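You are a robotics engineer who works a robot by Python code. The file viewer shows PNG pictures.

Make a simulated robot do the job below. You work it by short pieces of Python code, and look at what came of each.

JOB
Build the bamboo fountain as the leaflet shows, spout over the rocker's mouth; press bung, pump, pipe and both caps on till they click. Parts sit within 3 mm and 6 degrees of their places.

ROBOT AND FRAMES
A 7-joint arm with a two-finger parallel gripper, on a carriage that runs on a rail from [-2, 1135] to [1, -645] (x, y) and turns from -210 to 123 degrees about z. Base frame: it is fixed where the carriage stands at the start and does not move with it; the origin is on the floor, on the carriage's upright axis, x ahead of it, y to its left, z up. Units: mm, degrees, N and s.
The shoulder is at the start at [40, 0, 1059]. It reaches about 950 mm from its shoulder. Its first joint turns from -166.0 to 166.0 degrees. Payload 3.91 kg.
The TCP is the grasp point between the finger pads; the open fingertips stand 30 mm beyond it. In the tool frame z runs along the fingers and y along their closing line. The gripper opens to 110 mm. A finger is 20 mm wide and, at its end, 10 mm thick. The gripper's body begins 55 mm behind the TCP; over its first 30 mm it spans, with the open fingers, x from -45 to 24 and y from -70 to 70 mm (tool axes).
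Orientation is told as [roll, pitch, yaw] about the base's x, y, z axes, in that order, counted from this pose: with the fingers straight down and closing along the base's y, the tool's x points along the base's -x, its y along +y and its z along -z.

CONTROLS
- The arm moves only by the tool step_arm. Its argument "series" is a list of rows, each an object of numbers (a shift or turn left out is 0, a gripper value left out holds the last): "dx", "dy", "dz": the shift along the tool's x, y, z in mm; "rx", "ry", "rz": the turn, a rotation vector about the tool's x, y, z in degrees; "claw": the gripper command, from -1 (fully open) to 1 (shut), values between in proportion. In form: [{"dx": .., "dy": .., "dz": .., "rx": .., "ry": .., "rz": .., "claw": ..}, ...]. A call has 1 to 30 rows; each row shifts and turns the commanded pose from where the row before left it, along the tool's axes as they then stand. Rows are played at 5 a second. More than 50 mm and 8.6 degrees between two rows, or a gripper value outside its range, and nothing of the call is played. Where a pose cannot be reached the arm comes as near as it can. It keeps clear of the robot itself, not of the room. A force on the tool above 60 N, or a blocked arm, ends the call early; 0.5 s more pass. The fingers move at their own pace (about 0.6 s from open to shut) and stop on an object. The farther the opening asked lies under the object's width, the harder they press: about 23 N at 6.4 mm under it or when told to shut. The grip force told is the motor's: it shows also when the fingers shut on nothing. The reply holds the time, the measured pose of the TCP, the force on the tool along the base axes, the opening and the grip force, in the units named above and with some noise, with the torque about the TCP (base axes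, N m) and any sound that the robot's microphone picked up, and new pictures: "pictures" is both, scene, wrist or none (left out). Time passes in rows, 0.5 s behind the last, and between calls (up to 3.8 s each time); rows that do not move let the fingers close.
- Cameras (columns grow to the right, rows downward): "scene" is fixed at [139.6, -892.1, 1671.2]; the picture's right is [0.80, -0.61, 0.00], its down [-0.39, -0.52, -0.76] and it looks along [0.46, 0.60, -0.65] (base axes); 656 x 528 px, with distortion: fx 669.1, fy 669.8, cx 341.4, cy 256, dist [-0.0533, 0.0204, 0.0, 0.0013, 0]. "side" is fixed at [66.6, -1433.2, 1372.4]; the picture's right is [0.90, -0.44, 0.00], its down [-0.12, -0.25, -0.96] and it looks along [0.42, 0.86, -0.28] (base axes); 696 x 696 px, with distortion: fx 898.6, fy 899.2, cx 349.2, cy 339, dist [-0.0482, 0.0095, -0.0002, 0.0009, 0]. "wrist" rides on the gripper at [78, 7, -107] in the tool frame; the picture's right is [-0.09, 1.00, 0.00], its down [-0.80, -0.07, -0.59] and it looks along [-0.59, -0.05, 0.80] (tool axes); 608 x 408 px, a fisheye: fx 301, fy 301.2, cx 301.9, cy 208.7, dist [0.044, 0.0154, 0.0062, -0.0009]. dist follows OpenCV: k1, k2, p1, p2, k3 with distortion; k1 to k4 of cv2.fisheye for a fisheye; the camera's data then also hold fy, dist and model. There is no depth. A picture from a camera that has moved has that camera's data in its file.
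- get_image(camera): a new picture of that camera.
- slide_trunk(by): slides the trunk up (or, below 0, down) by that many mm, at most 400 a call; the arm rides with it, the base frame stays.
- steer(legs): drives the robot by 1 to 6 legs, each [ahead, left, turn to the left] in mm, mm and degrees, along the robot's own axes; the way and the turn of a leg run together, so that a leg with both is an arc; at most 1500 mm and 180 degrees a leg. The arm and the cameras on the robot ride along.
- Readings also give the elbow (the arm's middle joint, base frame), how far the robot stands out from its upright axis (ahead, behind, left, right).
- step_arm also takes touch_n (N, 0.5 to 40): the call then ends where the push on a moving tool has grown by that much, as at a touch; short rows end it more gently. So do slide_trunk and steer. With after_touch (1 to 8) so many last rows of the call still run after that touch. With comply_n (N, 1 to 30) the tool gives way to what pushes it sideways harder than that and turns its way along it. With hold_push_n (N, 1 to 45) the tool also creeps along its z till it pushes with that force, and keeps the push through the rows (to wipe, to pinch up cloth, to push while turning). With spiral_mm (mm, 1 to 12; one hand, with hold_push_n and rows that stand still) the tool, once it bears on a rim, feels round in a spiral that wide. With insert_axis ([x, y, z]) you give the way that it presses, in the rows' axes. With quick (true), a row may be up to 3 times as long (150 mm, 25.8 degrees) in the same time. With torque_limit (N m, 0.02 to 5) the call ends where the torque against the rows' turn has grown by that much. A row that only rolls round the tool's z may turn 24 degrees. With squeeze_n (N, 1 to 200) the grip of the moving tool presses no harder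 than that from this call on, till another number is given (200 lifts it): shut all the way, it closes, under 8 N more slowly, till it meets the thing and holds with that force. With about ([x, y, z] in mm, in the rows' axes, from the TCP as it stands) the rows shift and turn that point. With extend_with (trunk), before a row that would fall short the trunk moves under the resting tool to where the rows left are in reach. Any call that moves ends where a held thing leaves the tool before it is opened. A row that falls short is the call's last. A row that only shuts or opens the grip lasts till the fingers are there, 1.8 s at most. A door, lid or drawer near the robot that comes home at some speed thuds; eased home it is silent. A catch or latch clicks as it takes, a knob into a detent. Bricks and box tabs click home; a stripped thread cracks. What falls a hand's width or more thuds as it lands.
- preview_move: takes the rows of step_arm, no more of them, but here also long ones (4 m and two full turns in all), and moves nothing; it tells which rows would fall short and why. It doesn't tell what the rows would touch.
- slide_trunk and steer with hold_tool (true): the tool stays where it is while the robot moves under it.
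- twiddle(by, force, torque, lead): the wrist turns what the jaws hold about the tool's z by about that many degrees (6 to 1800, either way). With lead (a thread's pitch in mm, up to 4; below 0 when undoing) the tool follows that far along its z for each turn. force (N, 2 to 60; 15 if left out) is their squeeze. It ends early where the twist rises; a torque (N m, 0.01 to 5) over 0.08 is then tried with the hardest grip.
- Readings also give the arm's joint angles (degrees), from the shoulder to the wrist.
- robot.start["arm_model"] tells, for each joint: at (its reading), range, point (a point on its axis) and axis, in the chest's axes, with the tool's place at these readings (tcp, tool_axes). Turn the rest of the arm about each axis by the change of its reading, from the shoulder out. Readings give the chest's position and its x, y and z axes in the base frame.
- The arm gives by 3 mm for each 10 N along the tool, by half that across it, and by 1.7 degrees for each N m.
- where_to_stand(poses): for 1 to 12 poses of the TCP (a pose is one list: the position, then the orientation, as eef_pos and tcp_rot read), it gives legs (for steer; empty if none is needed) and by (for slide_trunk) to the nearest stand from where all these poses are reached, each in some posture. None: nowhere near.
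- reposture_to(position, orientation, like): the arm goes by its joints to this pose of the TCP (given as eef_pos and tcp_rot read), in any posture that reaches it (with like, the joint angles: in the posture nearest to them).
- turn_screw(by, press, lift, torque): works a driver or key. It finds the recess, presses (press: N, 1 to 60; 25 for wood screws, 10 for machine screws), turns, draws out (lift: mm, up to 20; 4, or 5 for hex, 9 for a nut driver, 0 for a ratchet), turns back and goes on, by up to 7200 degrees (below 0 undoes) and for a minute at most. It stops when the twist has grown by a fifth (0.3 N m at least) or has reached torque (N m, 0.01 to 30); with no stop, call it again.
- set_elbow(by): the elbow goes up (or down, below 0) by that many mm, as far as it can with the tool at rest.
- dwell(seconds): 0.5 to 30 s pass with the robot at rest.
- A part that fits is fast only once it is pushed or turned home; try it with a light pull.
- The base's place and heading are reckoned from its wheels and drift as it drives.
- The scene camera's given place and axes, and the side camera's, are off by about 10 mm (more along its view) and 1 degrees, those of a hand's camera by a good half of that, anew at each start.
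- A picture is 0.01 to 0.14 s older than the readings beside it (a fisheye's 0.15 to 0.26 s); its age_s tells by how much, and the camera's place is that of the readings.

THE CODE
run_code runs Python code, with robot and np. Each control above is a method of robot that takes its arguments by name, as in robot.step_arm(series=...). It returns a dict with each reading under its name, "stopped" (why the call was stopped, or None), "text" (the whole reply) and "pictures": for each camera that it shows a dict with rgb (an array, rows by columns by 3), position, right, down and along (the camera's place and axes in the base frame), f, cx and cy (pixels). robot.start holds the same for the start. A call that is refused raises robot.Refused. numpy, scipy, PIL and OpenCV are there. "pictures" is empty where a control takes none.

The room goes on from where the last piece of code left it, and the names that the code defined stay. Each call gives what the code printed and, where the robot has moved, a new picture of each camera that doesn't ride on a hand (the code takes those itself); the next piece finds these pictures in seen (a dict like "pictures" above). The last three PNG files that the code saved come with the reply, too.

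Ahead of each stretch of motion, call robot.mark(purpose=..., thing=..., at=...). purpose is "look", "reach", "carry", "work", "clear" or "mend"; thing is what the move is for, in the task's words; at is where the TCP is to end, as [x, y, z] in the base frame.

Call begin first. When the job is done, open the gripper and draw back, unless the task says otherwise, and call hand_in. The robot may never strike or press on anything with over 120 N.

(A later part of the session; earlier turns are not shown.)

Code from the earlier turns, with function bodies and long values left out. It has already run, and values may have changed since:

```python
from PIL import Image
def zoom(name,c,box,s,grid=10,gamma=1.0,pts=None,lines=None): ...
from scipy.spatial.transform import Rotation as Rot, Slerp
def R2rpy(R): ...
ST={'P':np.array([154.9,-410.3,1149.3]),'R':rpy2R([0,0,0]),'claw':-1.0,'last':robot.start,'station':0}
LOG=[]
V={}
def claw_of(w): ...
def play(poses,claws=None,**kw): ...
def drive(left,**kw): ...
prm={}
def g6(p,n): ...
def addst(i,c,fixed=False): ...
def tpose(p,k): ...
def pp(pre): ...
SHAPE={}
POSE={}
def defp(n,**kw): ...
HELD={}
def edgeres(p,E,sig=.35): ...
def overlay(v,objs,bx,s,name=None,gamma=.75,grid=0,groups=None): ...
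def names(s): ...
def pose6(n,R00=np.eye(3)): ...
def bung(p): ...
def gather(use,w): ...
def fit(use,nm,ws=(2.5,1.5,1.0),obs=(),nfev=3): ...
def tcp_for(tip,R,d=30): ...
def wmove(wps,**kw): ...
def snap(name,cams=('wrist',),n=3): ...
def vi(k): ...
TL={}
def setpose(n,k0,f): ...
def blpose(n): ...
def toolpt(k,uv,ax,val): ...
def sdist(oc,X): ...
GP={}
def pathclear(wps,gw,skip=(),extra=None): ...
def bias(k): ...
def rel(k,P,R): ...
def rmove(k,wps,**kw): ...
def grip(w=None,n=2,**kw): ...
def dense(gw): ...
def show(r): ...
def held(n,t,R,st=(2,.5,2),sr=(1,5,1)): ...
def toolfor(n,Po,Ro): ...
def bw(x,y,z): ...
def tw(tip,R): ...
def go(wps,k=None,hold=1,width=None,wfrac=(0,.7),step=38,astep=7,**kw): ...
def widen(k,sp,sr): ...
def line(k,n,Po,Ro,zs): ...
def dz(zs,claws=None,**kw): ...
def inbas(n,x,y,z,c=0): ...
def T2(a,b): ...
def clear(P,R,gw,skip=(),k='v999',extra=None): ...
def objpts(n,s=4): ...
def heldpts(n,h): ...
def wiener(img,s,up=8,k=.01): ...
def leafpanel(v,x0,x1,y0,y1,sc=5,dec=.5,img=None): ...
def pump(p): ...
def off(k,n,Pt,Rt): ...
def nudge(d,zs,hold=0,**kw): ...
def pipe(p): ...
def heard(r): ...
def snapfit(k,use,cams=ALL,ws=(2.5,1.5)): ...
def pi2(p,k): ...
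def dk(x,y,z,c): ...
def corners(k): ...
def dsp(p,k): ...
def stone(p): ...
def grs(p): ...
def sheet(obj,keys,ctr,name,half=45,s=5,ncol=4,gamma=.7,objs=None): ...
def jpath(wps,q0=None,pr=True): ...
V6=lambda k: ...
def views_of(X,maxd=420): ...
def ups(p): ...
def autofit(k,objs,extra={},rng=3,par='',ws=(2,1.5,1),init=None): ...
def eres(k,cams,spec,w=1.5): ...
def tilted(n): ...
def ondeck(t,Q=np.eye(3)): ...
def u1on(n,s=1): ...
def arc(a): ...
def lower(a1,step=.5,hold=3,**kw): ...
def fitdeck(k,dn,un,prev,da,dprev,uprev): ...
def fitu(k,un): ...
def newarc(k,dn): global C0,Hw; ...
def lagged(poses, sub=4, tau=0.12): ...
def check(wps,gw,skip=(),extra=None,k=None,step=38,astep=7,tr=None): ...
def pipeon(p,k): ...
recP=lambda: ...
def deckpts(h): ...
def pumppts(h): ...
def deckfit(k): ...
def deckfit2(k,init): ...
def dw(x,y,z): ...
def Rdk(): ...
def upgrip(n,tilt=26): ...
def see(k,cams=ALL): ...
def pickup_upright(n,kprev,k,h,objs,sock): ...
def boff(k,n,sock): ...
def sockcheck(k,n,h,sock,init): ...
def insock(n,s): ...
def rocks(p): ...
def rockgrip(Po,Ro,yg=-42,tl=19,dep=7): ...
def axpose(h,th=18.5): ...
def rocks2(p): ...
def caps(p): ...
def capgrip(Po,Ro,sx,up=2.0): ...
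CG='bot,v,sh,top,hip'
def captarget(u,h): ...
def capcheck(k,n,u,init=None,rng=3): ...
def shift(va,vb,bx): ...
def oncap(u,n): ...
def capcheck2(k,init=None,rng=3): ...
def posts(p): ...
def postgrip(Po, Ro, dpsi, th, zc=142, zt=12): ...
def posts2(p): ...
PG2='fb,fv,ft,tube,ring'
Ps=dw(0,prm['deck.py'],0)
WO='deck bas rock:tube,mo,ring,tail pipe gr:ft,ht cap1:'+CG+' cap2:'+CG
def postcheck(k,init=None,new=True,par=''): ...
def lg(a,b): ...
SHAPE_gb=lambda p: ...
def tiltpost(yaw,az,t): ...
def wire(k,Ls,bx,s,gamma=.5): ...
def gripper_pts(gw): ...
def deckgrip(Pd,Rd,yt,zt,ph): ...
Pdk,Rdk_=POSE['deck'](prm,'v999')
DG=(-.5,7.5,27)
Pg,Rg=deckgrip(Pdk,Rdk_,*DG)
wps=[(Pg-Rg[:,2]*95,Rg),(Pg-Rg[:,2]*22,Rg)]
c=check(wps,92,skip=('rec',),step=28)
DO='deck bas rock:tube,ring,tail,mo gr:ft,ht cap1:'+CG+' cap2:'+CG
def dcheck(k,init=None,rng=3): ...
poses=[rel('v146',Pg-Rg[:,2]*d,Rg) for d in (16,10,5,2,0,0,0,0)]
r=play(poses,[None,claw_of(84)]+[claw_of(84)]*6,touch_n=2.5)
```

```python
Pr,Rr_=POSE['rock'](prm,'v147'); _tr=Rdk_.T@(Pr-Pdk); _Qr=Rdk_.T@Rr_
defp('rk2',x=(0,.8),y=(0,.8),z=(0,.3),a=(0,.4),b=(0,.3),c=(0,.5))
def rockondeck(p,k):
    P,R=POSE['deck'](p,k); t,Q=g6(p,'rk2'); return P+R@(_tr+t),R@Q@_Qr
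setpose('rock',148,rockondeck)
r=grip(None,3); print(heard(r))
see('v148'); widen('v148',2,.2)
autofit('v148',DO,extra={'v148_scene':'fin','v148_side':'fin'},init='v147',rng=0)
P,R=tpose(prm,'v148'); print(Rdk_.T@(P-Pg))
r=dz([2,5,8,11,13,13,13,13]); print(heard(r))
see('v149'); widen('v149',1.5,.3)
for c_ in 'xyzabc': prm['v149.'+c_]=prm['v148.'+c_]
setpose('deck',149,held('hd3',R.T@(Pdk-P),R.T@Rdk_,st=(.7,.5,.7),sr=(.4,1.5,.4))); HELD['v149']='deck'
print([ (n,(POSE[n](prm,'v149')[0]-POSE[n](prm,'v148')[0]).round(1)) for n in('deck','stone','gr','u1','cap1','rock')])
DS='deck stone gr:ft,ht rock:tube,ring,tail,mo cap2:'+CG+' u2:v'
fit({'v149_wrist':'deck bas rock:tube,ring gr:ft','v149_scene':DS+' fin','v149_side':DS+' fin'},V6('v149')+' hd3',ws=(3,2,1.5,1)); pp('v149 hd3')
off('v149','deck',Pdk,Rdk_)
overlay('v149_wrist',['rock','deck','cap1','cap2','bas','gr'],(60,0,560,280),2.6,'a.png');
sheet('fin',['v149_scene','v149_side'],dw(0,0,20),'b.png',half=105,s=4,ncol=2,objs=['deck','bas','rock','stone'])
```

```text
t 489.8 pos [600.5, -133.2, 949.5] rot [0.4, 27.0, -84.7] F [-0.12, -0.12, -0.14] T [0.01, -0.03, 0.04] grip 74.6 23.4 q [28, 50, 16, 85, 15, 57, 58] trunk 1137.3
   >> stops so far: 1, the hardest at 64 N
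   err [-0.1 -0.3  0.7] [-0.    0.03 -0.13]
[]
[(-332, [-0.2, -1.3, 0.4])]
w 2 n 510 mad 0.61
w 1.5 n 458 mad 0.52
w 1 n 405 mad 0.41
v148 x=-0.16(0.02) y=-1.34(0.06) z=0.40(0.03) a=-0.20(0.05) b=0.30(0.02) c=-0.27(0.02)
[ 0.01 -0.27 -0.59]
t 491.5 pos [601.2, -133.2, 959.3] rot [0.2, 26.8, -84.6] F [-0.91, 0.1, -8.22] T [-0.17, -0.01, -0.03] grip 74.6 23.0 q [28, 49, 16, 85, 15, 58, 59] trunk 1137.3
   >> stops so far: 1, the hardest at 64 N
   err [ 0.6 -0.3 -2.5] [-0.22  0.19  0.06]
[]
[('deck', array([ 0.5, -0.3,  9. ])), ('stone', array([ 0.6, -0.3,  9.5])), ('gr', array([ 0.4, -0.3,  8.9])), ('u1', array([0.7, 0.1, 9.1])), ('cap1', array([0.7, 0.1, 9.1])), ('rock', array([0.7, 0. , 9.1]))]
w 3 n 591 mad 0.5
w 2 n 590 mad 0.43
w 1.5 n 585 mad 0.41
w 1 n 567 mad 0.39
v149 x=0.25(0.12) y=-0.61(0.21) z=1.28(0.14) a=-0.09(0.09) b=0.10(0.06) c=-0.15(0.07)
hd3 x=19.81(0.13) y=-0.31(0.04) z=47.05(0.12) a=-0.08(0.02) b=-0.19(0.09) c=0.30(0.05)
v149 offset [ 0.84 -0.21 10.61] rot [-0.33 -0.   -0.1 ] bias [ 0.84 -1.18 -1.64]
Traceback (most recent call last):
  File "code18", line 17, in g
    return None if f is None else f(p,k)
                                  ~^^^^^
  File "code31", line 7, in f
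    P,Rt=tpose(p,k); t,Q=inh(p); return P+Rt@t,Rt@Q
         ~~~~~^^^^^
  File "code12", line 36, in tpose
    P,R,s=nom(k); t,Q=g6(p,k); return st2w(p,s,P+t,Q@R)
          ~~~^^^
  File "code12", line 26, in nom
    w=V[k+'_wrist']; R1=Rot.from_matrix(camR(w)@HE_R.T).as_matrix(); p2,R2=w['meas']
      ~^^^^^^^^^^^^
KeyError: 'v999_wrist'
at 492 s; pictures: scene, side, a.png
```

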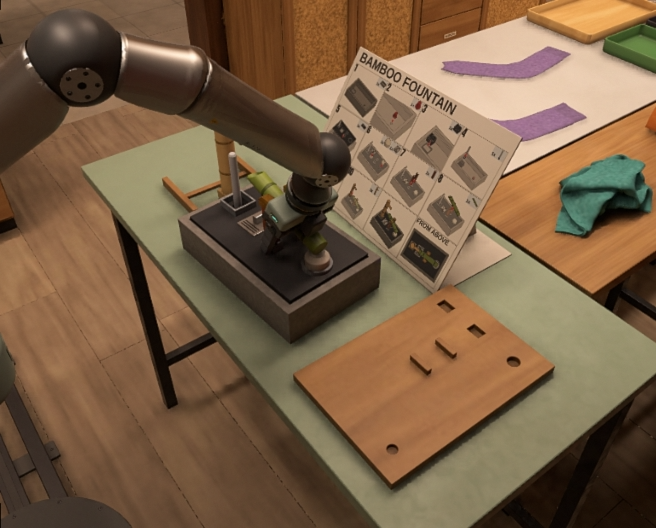

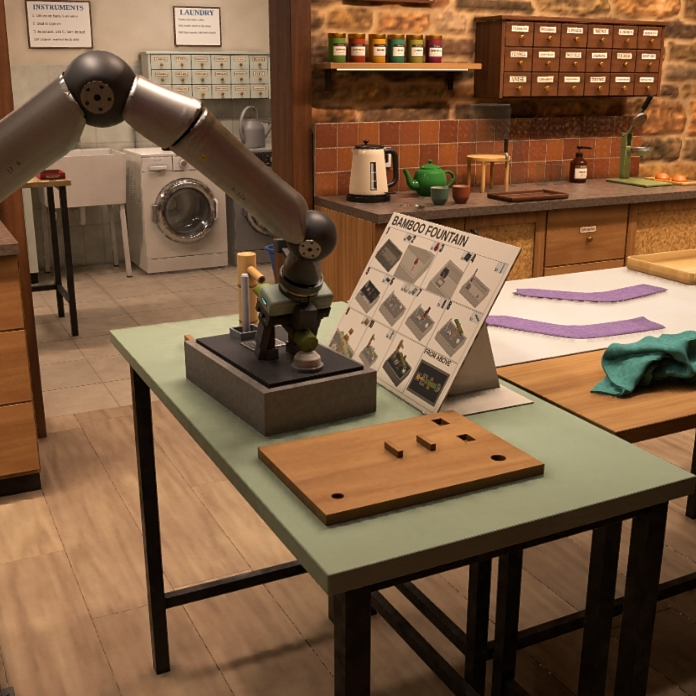

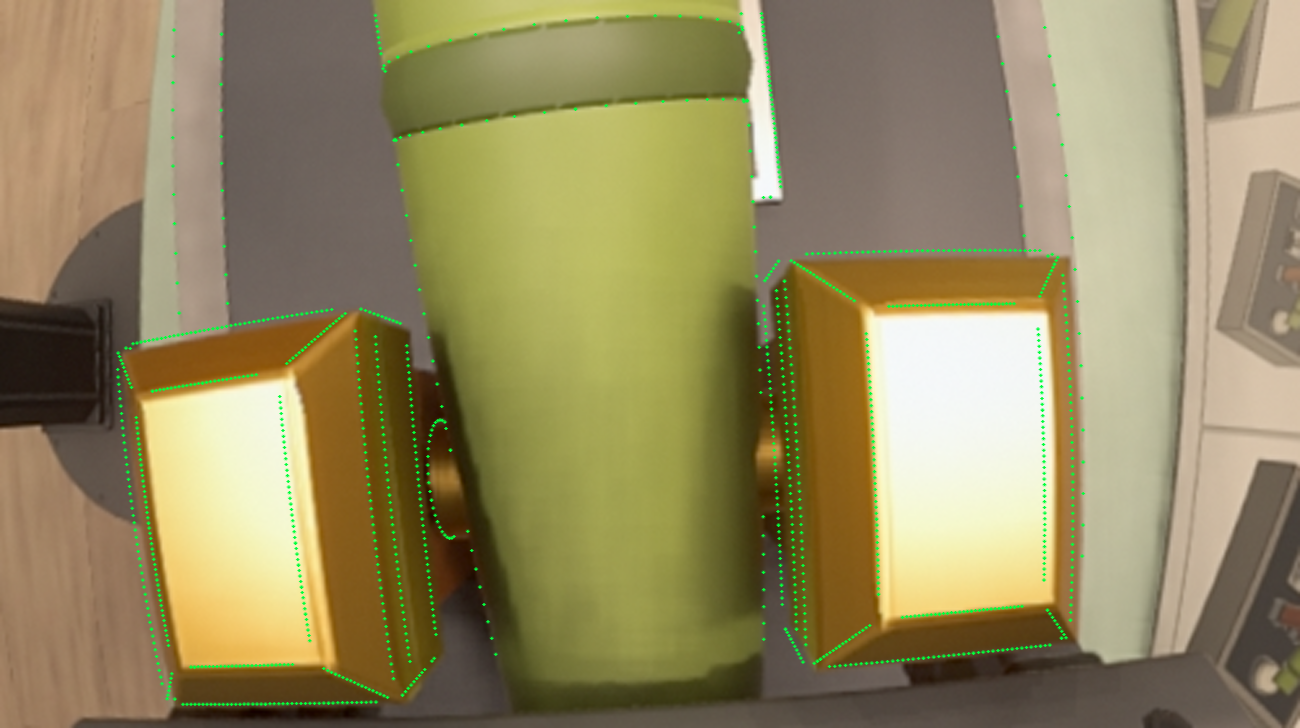

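```python
KIDS=('rec','deck','stone','gr','u1','u2','cap1','cap2','rock')
r=play(line('v149','hd3',Pdk,Rdk_,[14,20,32,50,72,95,115,132,143,147,147,147]),touch_n=5); print(r['stopped'],heard(r))
def deckcheck(k,init,par='hd3',W='deck bas rock:tube,ring gr:ft'):
    see(k); HELD[k]='deck'; widen(k,1.5,.3)
    for c_ in 'xyzabc': prm[k+'.'+c_]=prm[init+'.'+c_]
    fit({k+'_wrist':W,k+'_scene':DS+' fin',k+'_side':DS+' fin'},V6(k)+' '+par,ws=(3,2,1.5,1)); pp(k+' '+par)
    return off(k,'deck',Pdk,Rdk_)
deckcheck('v150','v149')
print('in-hand slip px',shift('v149_wrist','v150_wrist',(215,5,345,60)))
sheet('fin',['v150_scene','v150_side'],Pdk+[0,0,110],'b.png',half=125,s=3,ncol=2,objs=['deck','bas','rock','pipe'])
```

```text
t 498.3 pos [598.7, -133.9, 1098.5] rot [0.2, 27.5, -84.7] F [0.15, 0.0, -8.62] T [-0.2, -0.02, 0.03] grip 74.6 23.2 q [29, 38, 17, 81, 16, 72, 64] trunk 1136.9
   >> stops so far: 1, the hardest at 64 N
   err [-1.2 -0.9  0.5] [ 0.16  0.23 -0.15]
None []
w 3 n 720 mad 0.31
w 2 n 716 mad 0.29
w 1.5 n 707 mad 0.3
w 1 n 690 mad 0.28
v150 x=0.88(0.13) y=-1.31(0.22) z=1.34(0.14) a=0.01(0.09) b=0.31(0.07) c=-0.20(0.08)
hd3 x=19.65(0.13) y=-0.26(0.05) z=47.07(0.12) a=-0.07(0.03) b=-0.31(0.09) c=0.21(0.06)
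v150 offset [ -0.16  -1.04 150.22] rot [ 0.42  0.13 -0.11] bias [ 0.69 -2.41  1.31]
in-hand slip px (array([-0.83, -0.04]), 0.996)
at 498 s; pictures: scene, side, b.png
```

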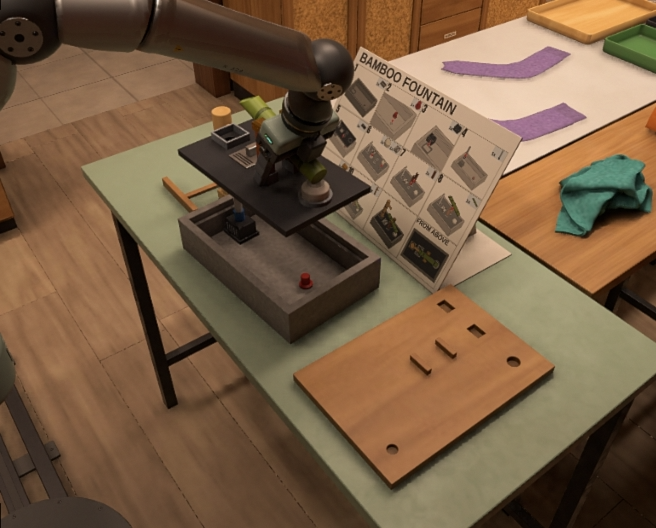

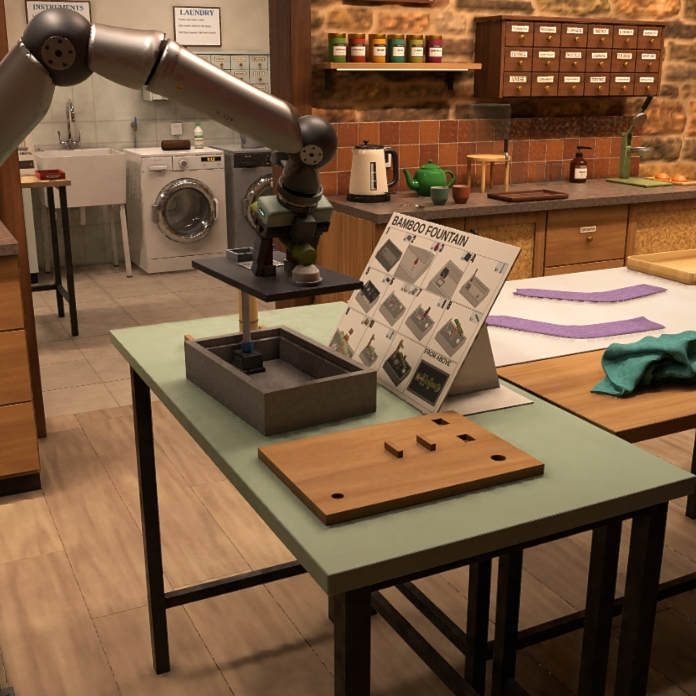

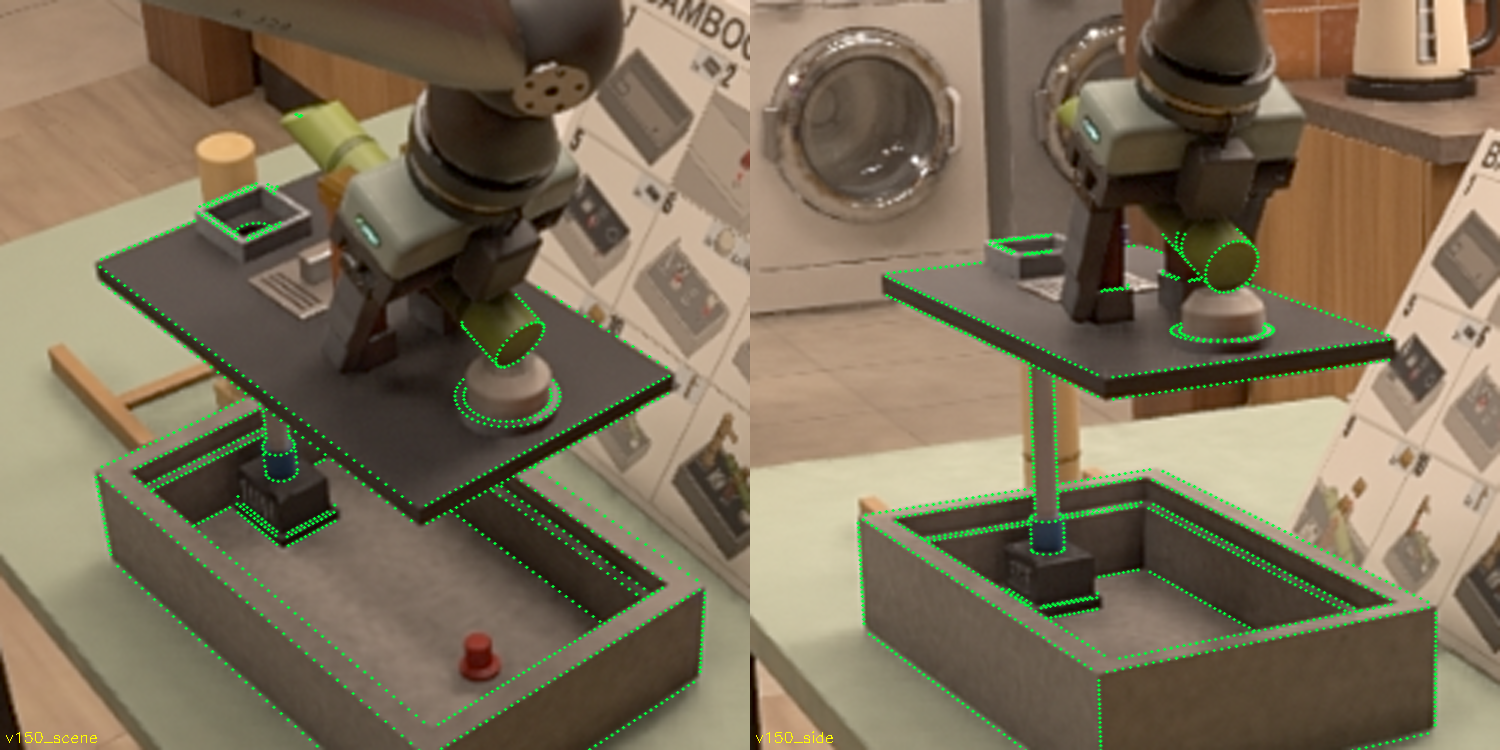

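```python
import inspect
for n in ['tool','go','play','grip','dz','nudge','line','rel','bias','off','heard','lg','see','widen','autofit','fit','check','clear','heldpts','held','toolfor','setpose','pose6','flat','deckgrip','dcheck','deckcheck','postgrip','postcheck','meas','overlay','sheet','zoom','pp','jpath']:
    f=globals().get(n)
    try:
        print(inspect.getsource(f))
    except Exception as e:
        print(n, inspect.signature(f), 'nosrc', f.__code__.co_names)
```

```text
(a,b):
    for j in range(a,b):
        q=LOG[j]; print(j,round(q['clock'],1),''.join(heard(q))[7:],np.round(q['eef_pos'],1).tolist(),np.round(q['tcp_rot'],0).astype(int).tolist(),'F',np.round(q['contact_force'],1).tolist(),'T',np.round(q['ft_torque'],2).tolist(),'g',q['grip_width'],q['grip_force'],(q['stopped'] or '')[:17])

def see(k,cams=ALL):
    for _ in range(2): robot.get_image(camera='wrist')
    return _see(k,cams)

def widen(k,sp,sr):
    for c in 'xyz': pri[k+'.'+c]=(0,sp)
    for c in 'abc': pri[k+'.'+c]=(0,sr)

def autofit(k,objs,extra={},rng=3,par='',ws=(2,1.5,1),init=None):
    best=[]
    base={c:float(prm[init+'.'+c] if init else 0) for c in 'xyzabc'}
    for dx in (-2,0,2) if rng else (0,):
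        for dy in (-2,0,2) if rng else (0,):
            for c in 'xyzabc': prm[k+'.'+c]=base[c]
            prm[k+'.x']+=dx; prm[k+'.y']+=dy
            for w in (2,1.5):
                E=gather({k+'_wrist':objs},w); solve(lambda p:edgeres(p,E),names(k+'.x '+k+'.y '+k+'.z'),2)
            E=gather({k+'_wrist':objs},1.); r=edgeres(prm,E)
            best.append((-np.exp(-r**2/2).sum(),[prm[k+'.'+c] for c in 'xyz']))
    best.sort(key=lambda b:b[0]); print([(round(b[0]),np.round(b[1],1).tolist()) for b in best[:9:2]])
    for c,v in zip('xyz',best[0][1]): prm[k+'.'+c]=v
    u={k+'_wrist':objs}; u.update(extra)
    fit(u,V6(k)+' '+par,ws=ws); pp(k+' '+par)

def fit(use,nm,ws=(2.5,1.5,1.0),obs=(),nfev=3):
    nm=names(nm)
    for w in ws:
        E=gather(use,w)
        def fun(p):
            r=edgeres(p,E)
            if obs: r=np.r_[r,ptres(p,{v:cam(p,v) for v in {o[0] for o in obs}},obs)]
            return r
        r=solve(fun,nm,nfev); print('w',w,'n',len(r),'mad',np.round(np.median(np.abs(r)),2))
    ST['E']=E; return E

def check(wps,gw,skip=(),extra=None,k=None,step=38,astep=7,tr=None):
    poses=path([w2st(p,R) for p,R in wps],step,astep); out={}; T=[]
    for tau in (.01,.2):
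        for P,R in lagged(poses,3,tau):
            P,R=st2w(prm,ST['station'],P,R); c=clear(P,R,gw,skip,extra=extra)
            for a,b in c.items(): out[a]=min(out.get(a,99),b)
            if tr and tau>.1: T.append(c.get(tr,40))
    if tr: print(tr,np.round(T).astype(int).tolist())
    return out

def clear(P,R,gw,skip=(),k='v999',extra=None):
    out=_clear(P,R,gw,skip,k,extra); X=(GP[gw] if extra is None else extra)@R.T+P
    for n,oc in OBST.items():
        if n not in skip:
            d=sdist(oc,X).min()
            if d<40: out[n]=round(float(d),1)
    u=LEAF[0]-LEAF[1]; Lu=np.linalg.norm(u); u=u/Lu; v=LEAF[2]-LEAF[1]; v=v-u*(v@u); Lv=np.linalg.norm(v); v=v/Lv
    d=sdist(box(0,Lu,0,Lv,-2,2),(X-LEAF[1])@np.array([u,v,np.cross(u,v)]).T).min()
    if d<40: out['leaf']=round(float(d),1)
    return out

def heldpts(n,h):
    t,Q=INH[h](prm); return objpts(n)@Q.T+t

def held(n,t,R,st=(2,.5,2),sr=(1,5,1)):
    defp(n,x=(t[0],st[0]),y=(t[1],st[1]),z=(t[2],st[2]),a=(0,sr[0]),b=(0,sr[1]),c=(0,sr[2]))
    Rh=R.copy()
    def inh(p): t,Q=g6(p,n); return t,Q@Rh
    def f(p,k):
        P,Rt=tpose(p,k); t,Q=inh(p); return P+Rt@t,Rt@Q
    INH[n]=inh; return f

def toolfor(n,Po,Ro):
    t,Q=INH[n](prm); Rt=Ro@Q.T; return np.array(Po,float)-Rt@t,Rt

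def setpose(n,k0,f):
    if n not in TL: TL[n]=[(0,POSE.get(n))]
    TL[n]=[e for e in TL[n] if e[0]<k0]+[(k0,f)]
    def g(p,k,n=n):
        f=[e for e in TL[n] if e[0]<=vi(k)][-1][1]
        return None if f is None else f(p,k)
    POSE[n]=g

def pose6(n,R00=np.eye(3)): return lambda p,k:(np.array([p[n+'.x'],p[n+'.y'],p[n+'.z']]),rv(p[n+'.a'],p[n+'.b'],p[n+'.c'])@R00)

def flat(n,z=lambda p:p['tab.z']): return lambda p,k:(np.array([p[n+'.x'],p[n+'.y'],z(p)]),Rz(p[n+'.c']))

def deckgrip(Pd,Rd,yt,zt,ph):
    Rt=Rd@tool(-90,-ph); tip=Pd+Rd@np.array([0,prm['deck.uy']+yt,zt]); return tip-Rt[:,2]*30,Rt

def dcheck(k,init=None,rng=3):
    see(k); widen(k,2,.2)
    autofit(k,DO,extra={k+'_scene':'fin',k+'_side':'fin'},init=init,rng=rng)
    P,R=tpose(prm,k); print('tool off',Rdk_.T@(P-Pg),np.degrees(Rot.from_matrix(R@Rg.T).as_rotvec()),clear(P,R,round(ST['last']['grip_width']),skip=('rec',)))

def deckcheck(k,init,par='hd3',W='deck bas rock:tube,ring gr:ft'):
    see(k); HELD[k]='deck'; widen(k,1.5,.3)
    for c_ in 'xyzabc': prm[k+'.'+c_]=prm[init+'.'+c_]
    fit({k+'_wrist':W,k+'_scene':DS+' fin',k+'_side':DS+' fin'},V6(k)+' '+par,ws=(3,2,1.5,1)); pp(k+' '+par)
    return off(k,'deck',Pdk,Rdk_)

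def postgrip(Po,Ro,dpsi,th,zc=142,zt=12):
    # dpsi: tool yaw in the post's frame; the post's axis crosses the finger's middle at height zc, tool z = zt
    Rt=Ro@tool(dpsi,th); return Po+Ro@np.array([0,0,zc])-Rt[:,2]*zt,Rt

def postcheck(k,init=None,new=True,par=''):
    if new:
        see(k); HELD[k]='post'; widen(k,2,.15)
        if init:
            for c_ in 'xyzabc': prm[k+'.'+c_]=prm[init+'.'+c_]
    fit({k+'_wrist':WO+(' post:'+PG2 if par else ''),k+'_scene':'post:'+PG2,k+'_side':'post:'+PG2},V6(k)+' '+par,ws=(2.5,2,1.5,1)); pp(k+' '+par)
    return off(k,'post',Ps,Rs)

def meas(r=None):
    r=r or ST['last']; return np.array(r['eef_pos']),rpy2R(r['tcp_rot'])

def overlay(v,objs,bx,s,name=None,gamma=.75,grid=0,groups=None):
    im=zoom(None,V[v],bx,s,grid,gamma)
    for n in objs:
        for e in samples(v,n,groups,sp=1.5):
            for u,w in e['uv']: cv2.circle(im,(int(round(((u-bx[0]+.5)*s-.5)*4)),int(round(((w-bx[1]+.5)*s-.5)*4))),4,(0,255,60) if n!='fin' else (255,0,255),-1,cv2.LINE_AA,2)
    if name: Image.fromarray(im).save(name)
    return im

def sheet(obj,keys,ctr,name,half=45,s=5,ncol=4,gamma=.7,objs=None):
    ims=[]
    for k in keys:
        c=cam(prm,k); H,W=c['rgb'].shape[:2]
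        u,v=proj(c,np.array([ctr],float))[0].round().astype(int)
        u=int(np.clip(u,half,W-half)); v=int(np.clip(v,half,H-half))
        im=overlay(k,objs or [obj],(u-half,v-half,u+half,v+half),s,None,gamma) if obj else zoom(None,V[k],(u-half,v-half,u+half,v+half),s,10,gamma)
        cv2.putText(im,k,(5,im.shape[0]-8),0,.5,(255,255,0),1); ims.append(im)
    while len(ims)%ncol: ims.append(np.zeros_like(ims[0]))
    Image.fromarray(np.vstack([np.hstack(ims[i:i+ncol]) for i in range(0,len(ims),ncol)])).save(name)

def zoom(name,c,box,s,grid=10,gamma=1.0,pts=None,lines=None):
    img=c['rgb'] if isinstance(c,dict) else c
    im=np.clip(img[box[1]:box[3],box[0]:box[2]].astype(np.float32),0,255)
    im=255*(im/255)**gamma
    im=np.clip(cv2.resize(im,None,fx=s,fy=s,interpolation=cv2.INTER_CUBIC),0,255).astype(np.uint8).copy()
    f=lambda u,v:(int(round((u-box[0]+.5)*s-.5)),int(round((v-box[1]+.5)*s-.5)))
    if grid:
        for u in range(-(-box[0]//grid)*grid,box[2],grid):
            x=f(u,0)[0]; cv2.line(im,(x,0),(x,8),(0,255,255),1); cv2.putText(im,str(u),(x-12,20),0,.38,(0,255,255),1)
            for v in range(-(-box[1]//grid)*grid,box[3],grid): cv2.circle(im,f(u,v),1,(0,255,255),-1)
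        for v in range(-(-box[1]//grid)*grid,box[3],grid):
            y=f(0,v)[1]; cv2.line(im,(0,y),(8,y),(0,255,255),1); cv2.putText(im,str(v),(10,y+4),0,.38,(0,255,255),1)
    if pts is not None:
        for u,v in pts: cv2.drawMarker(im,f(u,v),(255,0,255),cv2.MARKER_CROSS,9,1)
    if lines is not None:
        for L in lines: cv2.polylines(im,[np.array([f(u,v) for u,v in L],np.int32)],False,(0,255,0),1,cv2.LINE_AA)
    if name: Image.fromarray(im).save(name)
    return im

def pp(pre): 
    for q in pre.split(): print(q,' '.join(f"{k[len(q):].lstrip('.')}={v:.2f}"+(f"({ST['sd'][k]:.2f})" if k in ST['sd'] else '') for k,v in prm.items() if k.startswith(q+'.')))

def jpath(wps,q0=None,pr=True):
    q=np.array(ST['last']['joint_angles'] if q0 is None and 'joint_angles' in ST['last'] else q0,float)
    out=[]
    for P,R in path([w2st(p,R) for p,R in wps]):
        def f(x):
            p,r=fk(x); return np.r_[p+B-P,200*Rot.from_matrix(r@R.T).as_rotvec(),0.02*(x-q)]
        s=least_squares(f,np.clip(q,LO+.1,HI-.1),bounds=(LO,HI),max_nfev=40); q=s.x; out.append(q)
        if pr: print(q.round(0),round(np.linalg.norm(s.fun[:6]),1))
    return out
at 498 s; pictures: none, as the robot has not moved
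```

```python
print(KIDS, DO, DS, WO, CG, PG2)
print(list(SHAPE.keys()), list(POSE.keys()))
print({n:[e[0] for e in TL[n]] for n in TL})
print(Pdk,R2rpy(Rdk_), Ps)
pp('deck bas pump hd3 v150 v149 p1 hp rk2')
print(len(LOG)); lg(len(LOG)-14,len(LOG))
print(ST['P'],R2rpy(ST['R']),ST.keys()); print(GP.keys() if hasattr(GP,'keys') else GP)
see('v151')
Image.fromarray(V['v151_wrist']['rgb']).save('w.png');Image.fromarray(V['v151_scene']['rgb']).save('s.png');Image.fromarray(V['v151_side']['rgb']).save('d.png')
```

```text
('rec', 'deck', 'stone', 'gr', 'u1', 'u2', 'cap1', 'cap2', 'rock') deck bas rock:tube,ring,tail,mo gr:ft,ht cap1:bot,v,sh,top,hip cap2:bot,v,sh,top,hip deck stone gr:ft,ht rock:tube,ring,tail,mo cap2:bot,v,sh,top,hip u2:v deck bas rock:tube,mo,ring,tail pipe gr:ft,ht cap1:bot,v,sh,top,hip cap2:bot,v,sh,top,hip bot,v,sh,top,hip fb,fv,ft,tube,ring
['bas', 'brd', 'deck', 'bung', 'pump', 'pipe', 'stone', 'gr', 'u1', 'u2', 'rec', 'rock', 'cap1', 'cap2', 'post'] ['bas', 'brd', 'deck', 'fin', 'bung', 'pump', 'pipe', 'stone', 'gr', 'u1', 'u2', 'rec', 'rock', 'cap1', 'cap2', 'post']
{'bung': [0, 4, 8, 9, 11, 13, 15], 'pump': [0, 16, 17, 18, 21, 31, 33, 66, 74, 79, 82, 85, 87], 'pipe': [0, 22, 29, 31, 33, 66], 'deck': [0, 36, 40, 41, 43, 60, 61, 62, 63, 64, 65, 66, 74, 77, 89, 96, 149], 'stone': [0, 45, 48, 60], 'gr': [0, 51, 54, 60], 'u1': [0, 56, 60, 61, 62, 63, 64, 65, 66, 68, 72, 98, 101], 'u2': [0, 103, 106], 'rock': [0, 108, 112, 148], 'cap1': [0, 114, 119], 'cap2': [0, 121, 126], 'post': [0, 130, 139]}
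[597.5  -94.93 916.45] [-180.     0.  -174.8] [587.53  14.47 916.45]
deck x=630.24 y=196.11 c=90.06 z=31.01 a=83.96 b=143.72 t=11.03 py=109.85 pa=23.57 pai=20.40 ph=14.46 pr=11.34 gy=44.81 ga=28.66 gb=20.80 ux=26.03 uy=-25.14 ua=11.61 ub=15.09 uai=8.67 ubi=12.38 uh=18.37 ry=-109.93 rr=26.22 rri=21.89 rh=7.41
bas x=597.54 y=-95.43 c=5.05 a=99.71 b=159.74 h=71.37 ai=85.16 bi=145.03 al=78.61 bl=138.75 hl=55.78 hf=14.48 fx=0.03 fy=110.01 fa=22.58 fb=26.58 fai=19.61 fbi=23.55 fh=21.56 dx=-0.29 dy=-79.85 dr=7.42
pump x=654.81 y=-588.25 c=18.64 a=19.29 b=23.08 h=31.87 nr=4.92 nh=14.00 nx=0.00 ny=0.00 gp=7.01 gw=1.16 g0=11.00 g1=27.00 ch=2.14
hd3 x=19.65(0.13) y=-0.26(0.05) z=47.07(0.12) a=-0.07(0.03) b=-0.31(0.09) c=0.21(0.06)
v150 x=0.88(0.13) y=-1.31(0.22) z=1.34(0.14) a=0.01(0.09) b=0.31(0.07) c=-0.20(0.08)
v149 x=0.25 y=-0.61 z=1.28 a=-0.09 b=0.10 c=-0.15
p1 x=638.12 y=141.18 c=5.21
hp x=59.37 y=0.18 z=162.88 a=0.05 b=0.02 c=0.22
rk2 x=0.00 y=0.00 z=0.00 a=0.00 b=0.00 c=0.00
245
231 472.0  [588.1, 14.7, 1044.3] [0, 0, -85] F [-1.2, -0.1, 16.8] T [-0.01, 0.17, 0.0] g 13.0 22.5 
232 473.6  [586.6, 12.8, 1053.0] [0, 0, -85] F [-0.2, 0.0, -5.2] T [-0.06, 0.03, -0.02] g 13.0 23.0 
233 474.9  [586.8, 15.0, 1049.8] [0, 0, -85] F [-0.6, -0.5, -0.9] T [-0.01, 0.04, 0.0] g 13.0 22.3 stopped in row 4:
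234 476.9  [586.7, 15.3, 1046.4] [0, 0, -85] F [0.1, -0.6, -0.5] T [-0.03, 0.01, 0.02] g 13.0 22.8 stopped in row 7:
235 478.2  [587.2, 14.8, 1044.5] [0, 0, -85] F [-1.2, 0.7, 12.5] T [0.04, 0.1, 0.0] g 13.0 22.7 
236 478.9  [587.3, 14.7, 1044.6] [0, 0, -85] F [-0.2, 0.0, 1.7] T [-0.02, 0.01, 0.01] g 13.0 22.9 
237 479.7  [586.1, 14.4, 1043.3] [0, 0, -85] F [-0.6, 1.2, 0.0] T [0.01, -0.02, 0.01] g 35.9 0.1 
238 482.4  [587.0, 14.0, 1101.4] [0, 0, -85] F [-0.4, 0.5, -0.2] T [-0.02, -0.02, 0.05] g 35.9 0.0 
239 484.2  [587.0, -185.7, 1100.6] [0, 0, -85] F [-0.8, -0.2, 0.4] T [0.02, -0.02, 0.0] g 35.9 0.0 
240 486.9  [601.0, -146.2, 971.5] [0, 27, -85] F [-0.6, 0.1, 0.0] T [-0.04, 0.02, -0.02] g 91.4 0.0 
241 488.8  [600.5, -133.1, 949.5] [0, 27, -85] F [0.0, -1.2, -0.5] T [0.01, 0.02, 0.01] g 84.4 0.0 
242 489.8  [600.5, -133.2, 949.5] [0, 27, -85] F [0.2, 0.3, -1.0] T [0.01, -0.03, 0.04] g 74.6 23.4 
243 491.5  [601.2, -133.2, 959.3] [0, 27, -85] F [-2.2, -0.1, -8.6] T [-0.17, -0.01, -0.03] g 74.6 23.0 
244 498.3  [598.7, -133.9, 1098.5] [0, 28, -85] F [0.2, -0.3, -8.7] T [-0.2, -0.02, 0.03] g 74.6 23.2 
[ 599.87 -132.97 1097.98] [  0.44  27.32 -84.44] dict_keys(['P', 'R', 'claw', 'last', 'station', 'pv', 'sd', 'E'])
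dict_keys([75, 88, 92, 36, 91, 84])
Traceback (most recent call last):
  File "code272", line 9, in <module>
    Image.fromarray(V['v151_wrist']['rgb']).save('w.png');Image.fromarray(V['v151_scene']['rgb']).save('s.png');Image.fromarray(V['v151_side']['rgb']).save('d.png')
    ~~~~~~~~~~~~~~~^^^^^^^^^^^^^^^^^^^^^^^^
TypeError: Cannot handle this data type: (1, 1, 3), <f4
at 498 s; pictures: none, as the robot has not moved
```

```python
HELD['v151']='deck'; widen('v151',1.5,.3)
for c_ in 'xyzabc': prm['v151.'+c_]=prm['v150.'+c_]
def sv(k,c,n,s=1.5):
    im=V[k+'_'+c]['rgb']; zoom(n,V[k+'_'+c],(0,0,im.shape[1],im.shape[0]),s,0,.8)
sv('v151','wrist','w.png',2); sv('v151','scene','s.png',1.6); sv('v151','side','d.png',1.4)
for i,q in enumerate(LOG[:245]):
    if heard(q): print(i,round(q['clock'],1),heard(q))
```

```text
13 34.5 ['heard: snap']
29 64.2 ['heard: snap']
38 81.7 ['heard: snap, pop']
54 102.5 ['heard: snap']
57 105.4 ['heard: pop']
61 112.0 ['heard: snap']
105 201.9 ['heard: pop']
136 271.8 ['heard: snap']
139 275.8 ['heard: pop']
144 284.4 ['heard: snap']
193 387.5 ['heard: snap']
204 407.8 ['heard: snap']
218 442.1 ['heard: pop']
at 498 s; pictures: w.png, s.png, d.png
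```

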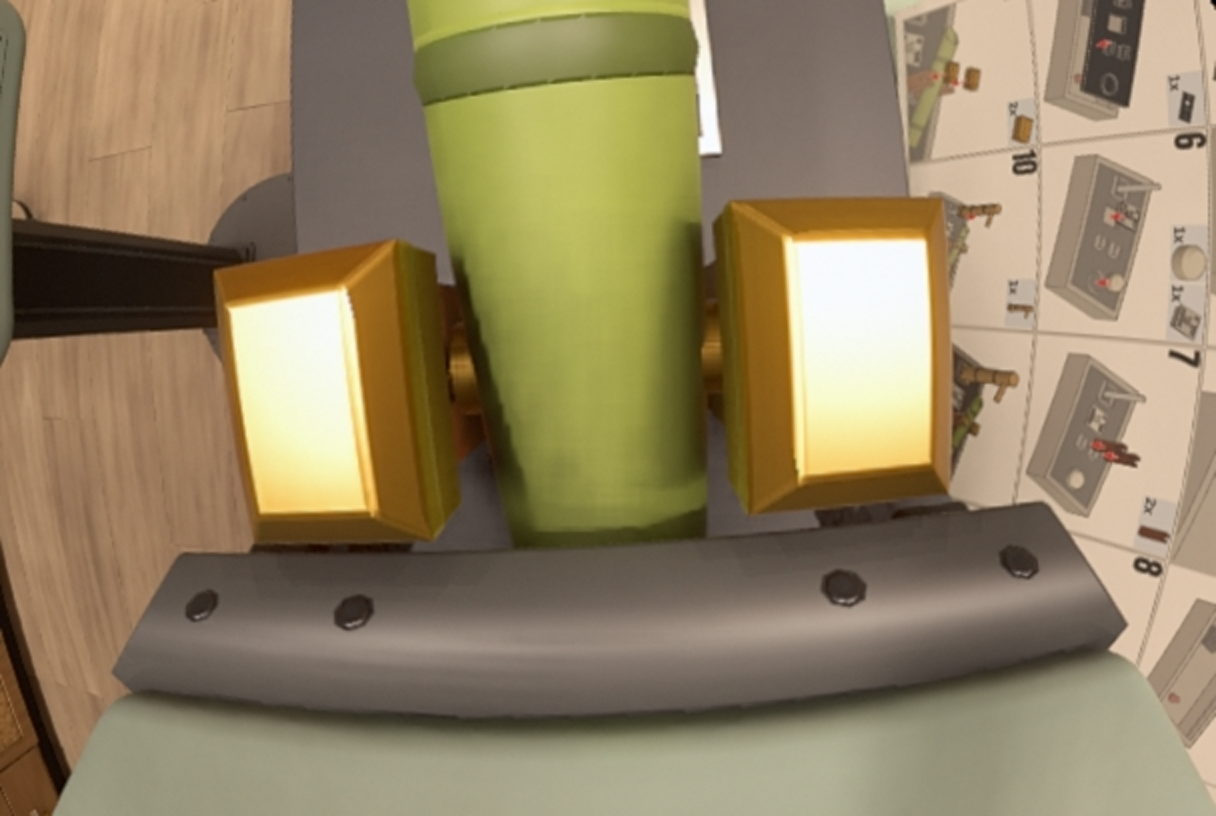

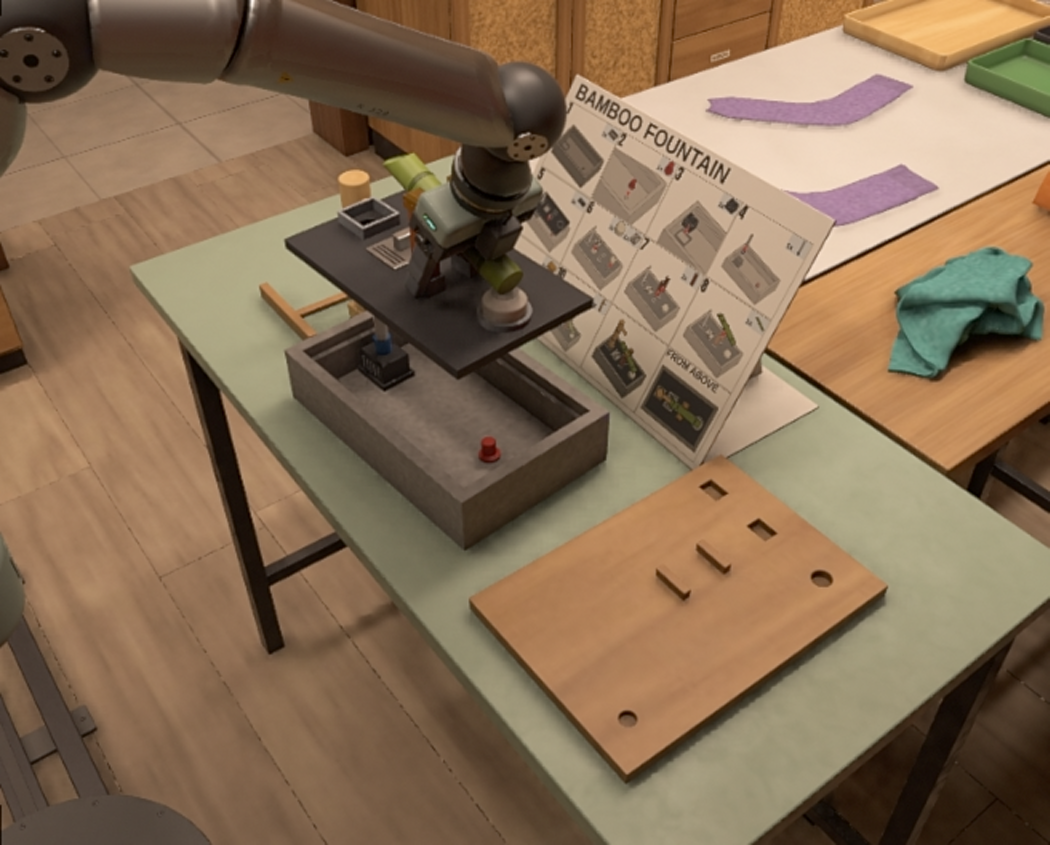

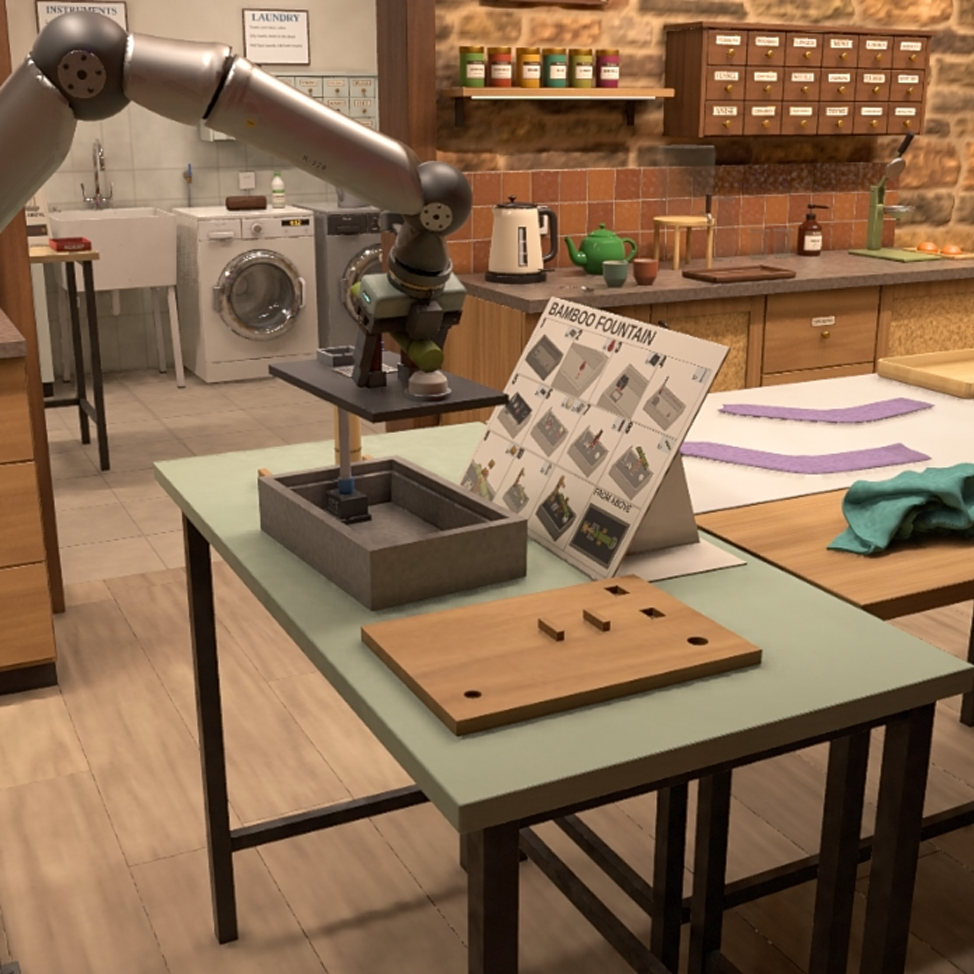

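```python
lg(128,150); print(); lg(211,222)
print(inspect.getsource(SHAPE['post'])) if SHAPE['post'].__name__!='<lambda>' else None
print(SHAPE['post'](prm)[1]); print(SHAPE['pipe'](prm)[1]); pp('post pipe')
```

```text
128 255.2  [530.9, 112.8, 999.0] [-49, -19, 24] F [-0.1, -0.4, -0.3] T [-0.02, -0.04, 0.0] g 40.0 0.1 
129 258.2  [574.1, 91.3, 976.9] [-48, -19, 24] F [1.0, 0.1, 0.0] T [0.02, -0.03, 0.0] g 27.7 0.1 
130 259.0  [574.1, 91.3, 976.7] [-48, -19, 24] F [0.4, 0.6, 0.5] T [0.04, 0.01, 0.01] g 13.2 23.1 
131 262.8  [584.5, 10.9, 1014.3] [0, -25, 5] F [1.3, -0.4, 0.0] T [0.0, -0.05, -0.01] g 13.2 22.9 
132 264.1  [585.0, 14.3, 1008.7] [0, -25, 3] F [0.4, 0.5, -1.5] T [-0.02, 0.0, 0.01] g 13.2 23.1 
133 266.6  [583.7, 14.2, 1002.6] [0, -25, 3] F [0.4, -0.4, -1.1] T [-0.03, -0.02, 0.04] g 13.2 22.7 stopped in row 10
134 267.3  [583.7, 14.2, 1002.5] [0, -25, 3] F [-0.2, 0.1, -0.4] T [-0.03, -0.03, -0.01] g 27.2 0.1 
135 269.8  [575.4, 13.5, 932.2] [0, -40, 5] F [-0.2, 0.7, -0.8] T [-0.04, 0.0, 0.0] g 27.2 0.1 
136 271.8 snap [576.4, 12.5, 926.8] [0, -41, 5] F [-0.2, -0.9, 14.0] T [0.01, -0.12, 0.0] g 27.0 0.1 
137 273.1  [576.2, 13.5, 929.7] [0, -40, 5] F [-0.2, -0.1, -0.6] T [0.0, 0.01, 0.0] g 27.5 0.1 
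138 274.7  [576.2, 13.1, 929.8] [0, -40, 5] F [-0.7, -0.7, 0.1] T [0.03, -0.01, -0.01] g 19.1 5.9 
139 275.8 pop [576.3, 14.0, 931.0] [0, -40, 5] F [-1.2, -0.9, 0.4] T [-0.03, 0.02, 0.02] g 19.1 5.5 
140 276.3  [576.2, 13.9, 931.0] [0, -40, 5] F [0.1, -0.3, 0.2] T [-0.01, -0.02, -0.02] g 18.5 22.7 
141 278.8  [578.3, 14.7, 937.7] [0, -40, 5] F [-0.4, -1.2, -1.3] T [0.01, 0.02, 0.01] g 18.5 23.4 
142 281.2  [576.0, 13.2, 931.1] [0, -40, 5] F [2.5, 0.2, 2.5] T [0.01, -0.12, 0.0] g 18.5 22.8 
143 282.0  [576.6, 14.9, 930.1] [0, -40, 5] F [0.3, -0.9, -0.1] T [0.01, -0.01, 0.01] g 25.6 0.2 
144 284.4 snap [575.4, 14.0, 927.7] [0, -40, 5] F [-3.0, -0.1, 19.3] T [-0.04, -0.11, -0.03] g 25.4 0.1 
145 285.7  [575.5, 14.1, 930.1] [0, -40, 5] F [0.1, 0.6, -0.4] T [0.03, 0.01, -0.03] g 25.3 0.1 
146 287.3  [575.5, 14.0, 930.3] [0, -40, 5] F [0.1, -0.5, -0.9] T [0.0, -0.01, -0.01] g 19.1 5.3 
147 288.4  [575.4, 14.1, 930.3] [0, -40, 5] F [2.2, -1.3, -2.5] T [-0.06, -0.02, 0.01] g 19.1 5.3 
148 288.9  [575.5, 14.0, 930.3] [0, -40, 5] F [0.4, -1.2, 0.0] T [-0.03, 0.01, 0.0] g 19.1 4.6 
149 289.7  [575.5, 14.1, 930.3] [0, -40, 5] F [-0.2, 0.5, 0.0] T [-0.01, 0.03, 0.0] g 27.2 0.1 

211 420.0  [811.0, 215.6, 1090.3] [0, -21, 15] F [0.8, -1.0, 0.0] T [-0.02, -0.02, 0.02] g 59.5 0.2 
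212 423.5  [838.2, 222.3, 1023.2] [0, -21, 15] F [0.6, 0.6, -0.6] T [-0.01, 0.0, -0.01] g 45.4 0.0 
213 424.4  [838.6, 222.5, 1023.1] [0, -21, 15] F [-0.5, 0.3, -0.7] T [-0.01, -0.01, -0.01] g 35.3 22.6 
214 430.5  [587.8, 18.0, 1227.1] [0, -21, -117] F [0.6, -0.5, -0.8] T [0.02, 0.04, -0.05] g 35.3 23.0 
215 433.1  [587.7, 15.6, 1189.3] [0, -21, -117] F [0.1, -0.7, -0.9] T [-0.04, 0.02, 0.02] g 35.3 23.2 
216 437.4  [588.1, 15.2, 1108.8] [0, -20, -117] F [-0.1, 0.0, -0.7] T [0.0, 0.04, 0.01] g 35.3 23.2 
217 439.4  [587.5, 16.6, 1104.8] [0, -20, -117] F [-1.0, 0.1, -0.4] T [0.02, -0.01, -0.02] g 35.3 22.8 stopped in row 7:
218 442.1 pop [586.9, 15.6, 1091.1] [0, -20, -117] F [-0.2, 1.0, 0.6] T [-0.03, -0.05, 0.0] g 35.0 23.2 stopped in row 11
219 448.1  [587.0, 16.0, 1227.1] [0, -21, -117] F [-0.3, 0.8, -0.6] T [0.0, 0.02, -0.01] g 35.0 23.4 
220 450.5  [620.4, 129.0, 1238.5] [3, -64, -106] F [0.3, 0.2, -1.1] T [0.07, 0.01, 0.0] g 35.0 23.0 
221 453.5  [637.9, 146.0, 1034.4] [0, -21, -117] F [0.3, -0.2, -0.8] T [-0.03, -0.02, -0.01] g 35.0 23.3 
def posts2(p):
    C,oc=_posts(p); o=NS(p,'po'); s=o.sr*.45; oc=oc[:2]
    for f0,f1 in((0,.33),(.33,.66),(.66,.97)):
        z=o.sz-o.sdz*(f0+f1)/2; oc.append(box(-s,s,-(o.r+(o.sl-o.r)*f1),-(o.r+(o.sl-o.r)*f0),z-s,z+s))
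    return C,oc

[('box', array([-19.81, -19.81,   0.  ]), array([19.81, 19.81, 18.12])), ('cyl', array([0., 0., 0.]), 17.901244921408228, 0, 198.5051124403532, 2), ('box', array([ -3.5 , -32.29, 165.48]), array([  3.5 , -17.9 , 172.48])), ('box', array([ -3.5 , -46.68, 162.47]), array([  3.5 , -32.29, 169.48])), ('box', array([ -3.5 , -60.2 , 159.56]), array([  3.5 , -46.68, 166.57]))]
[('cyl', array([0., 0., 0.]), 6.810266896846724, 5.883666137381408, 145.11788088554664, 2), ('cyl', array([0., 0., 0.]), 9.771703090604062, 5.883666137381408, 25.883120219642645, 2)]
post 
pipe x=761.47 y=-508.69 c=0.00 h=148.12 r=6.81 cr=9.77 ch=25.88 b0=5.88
at 498 s; pictures: none, as the robot has not moved
```

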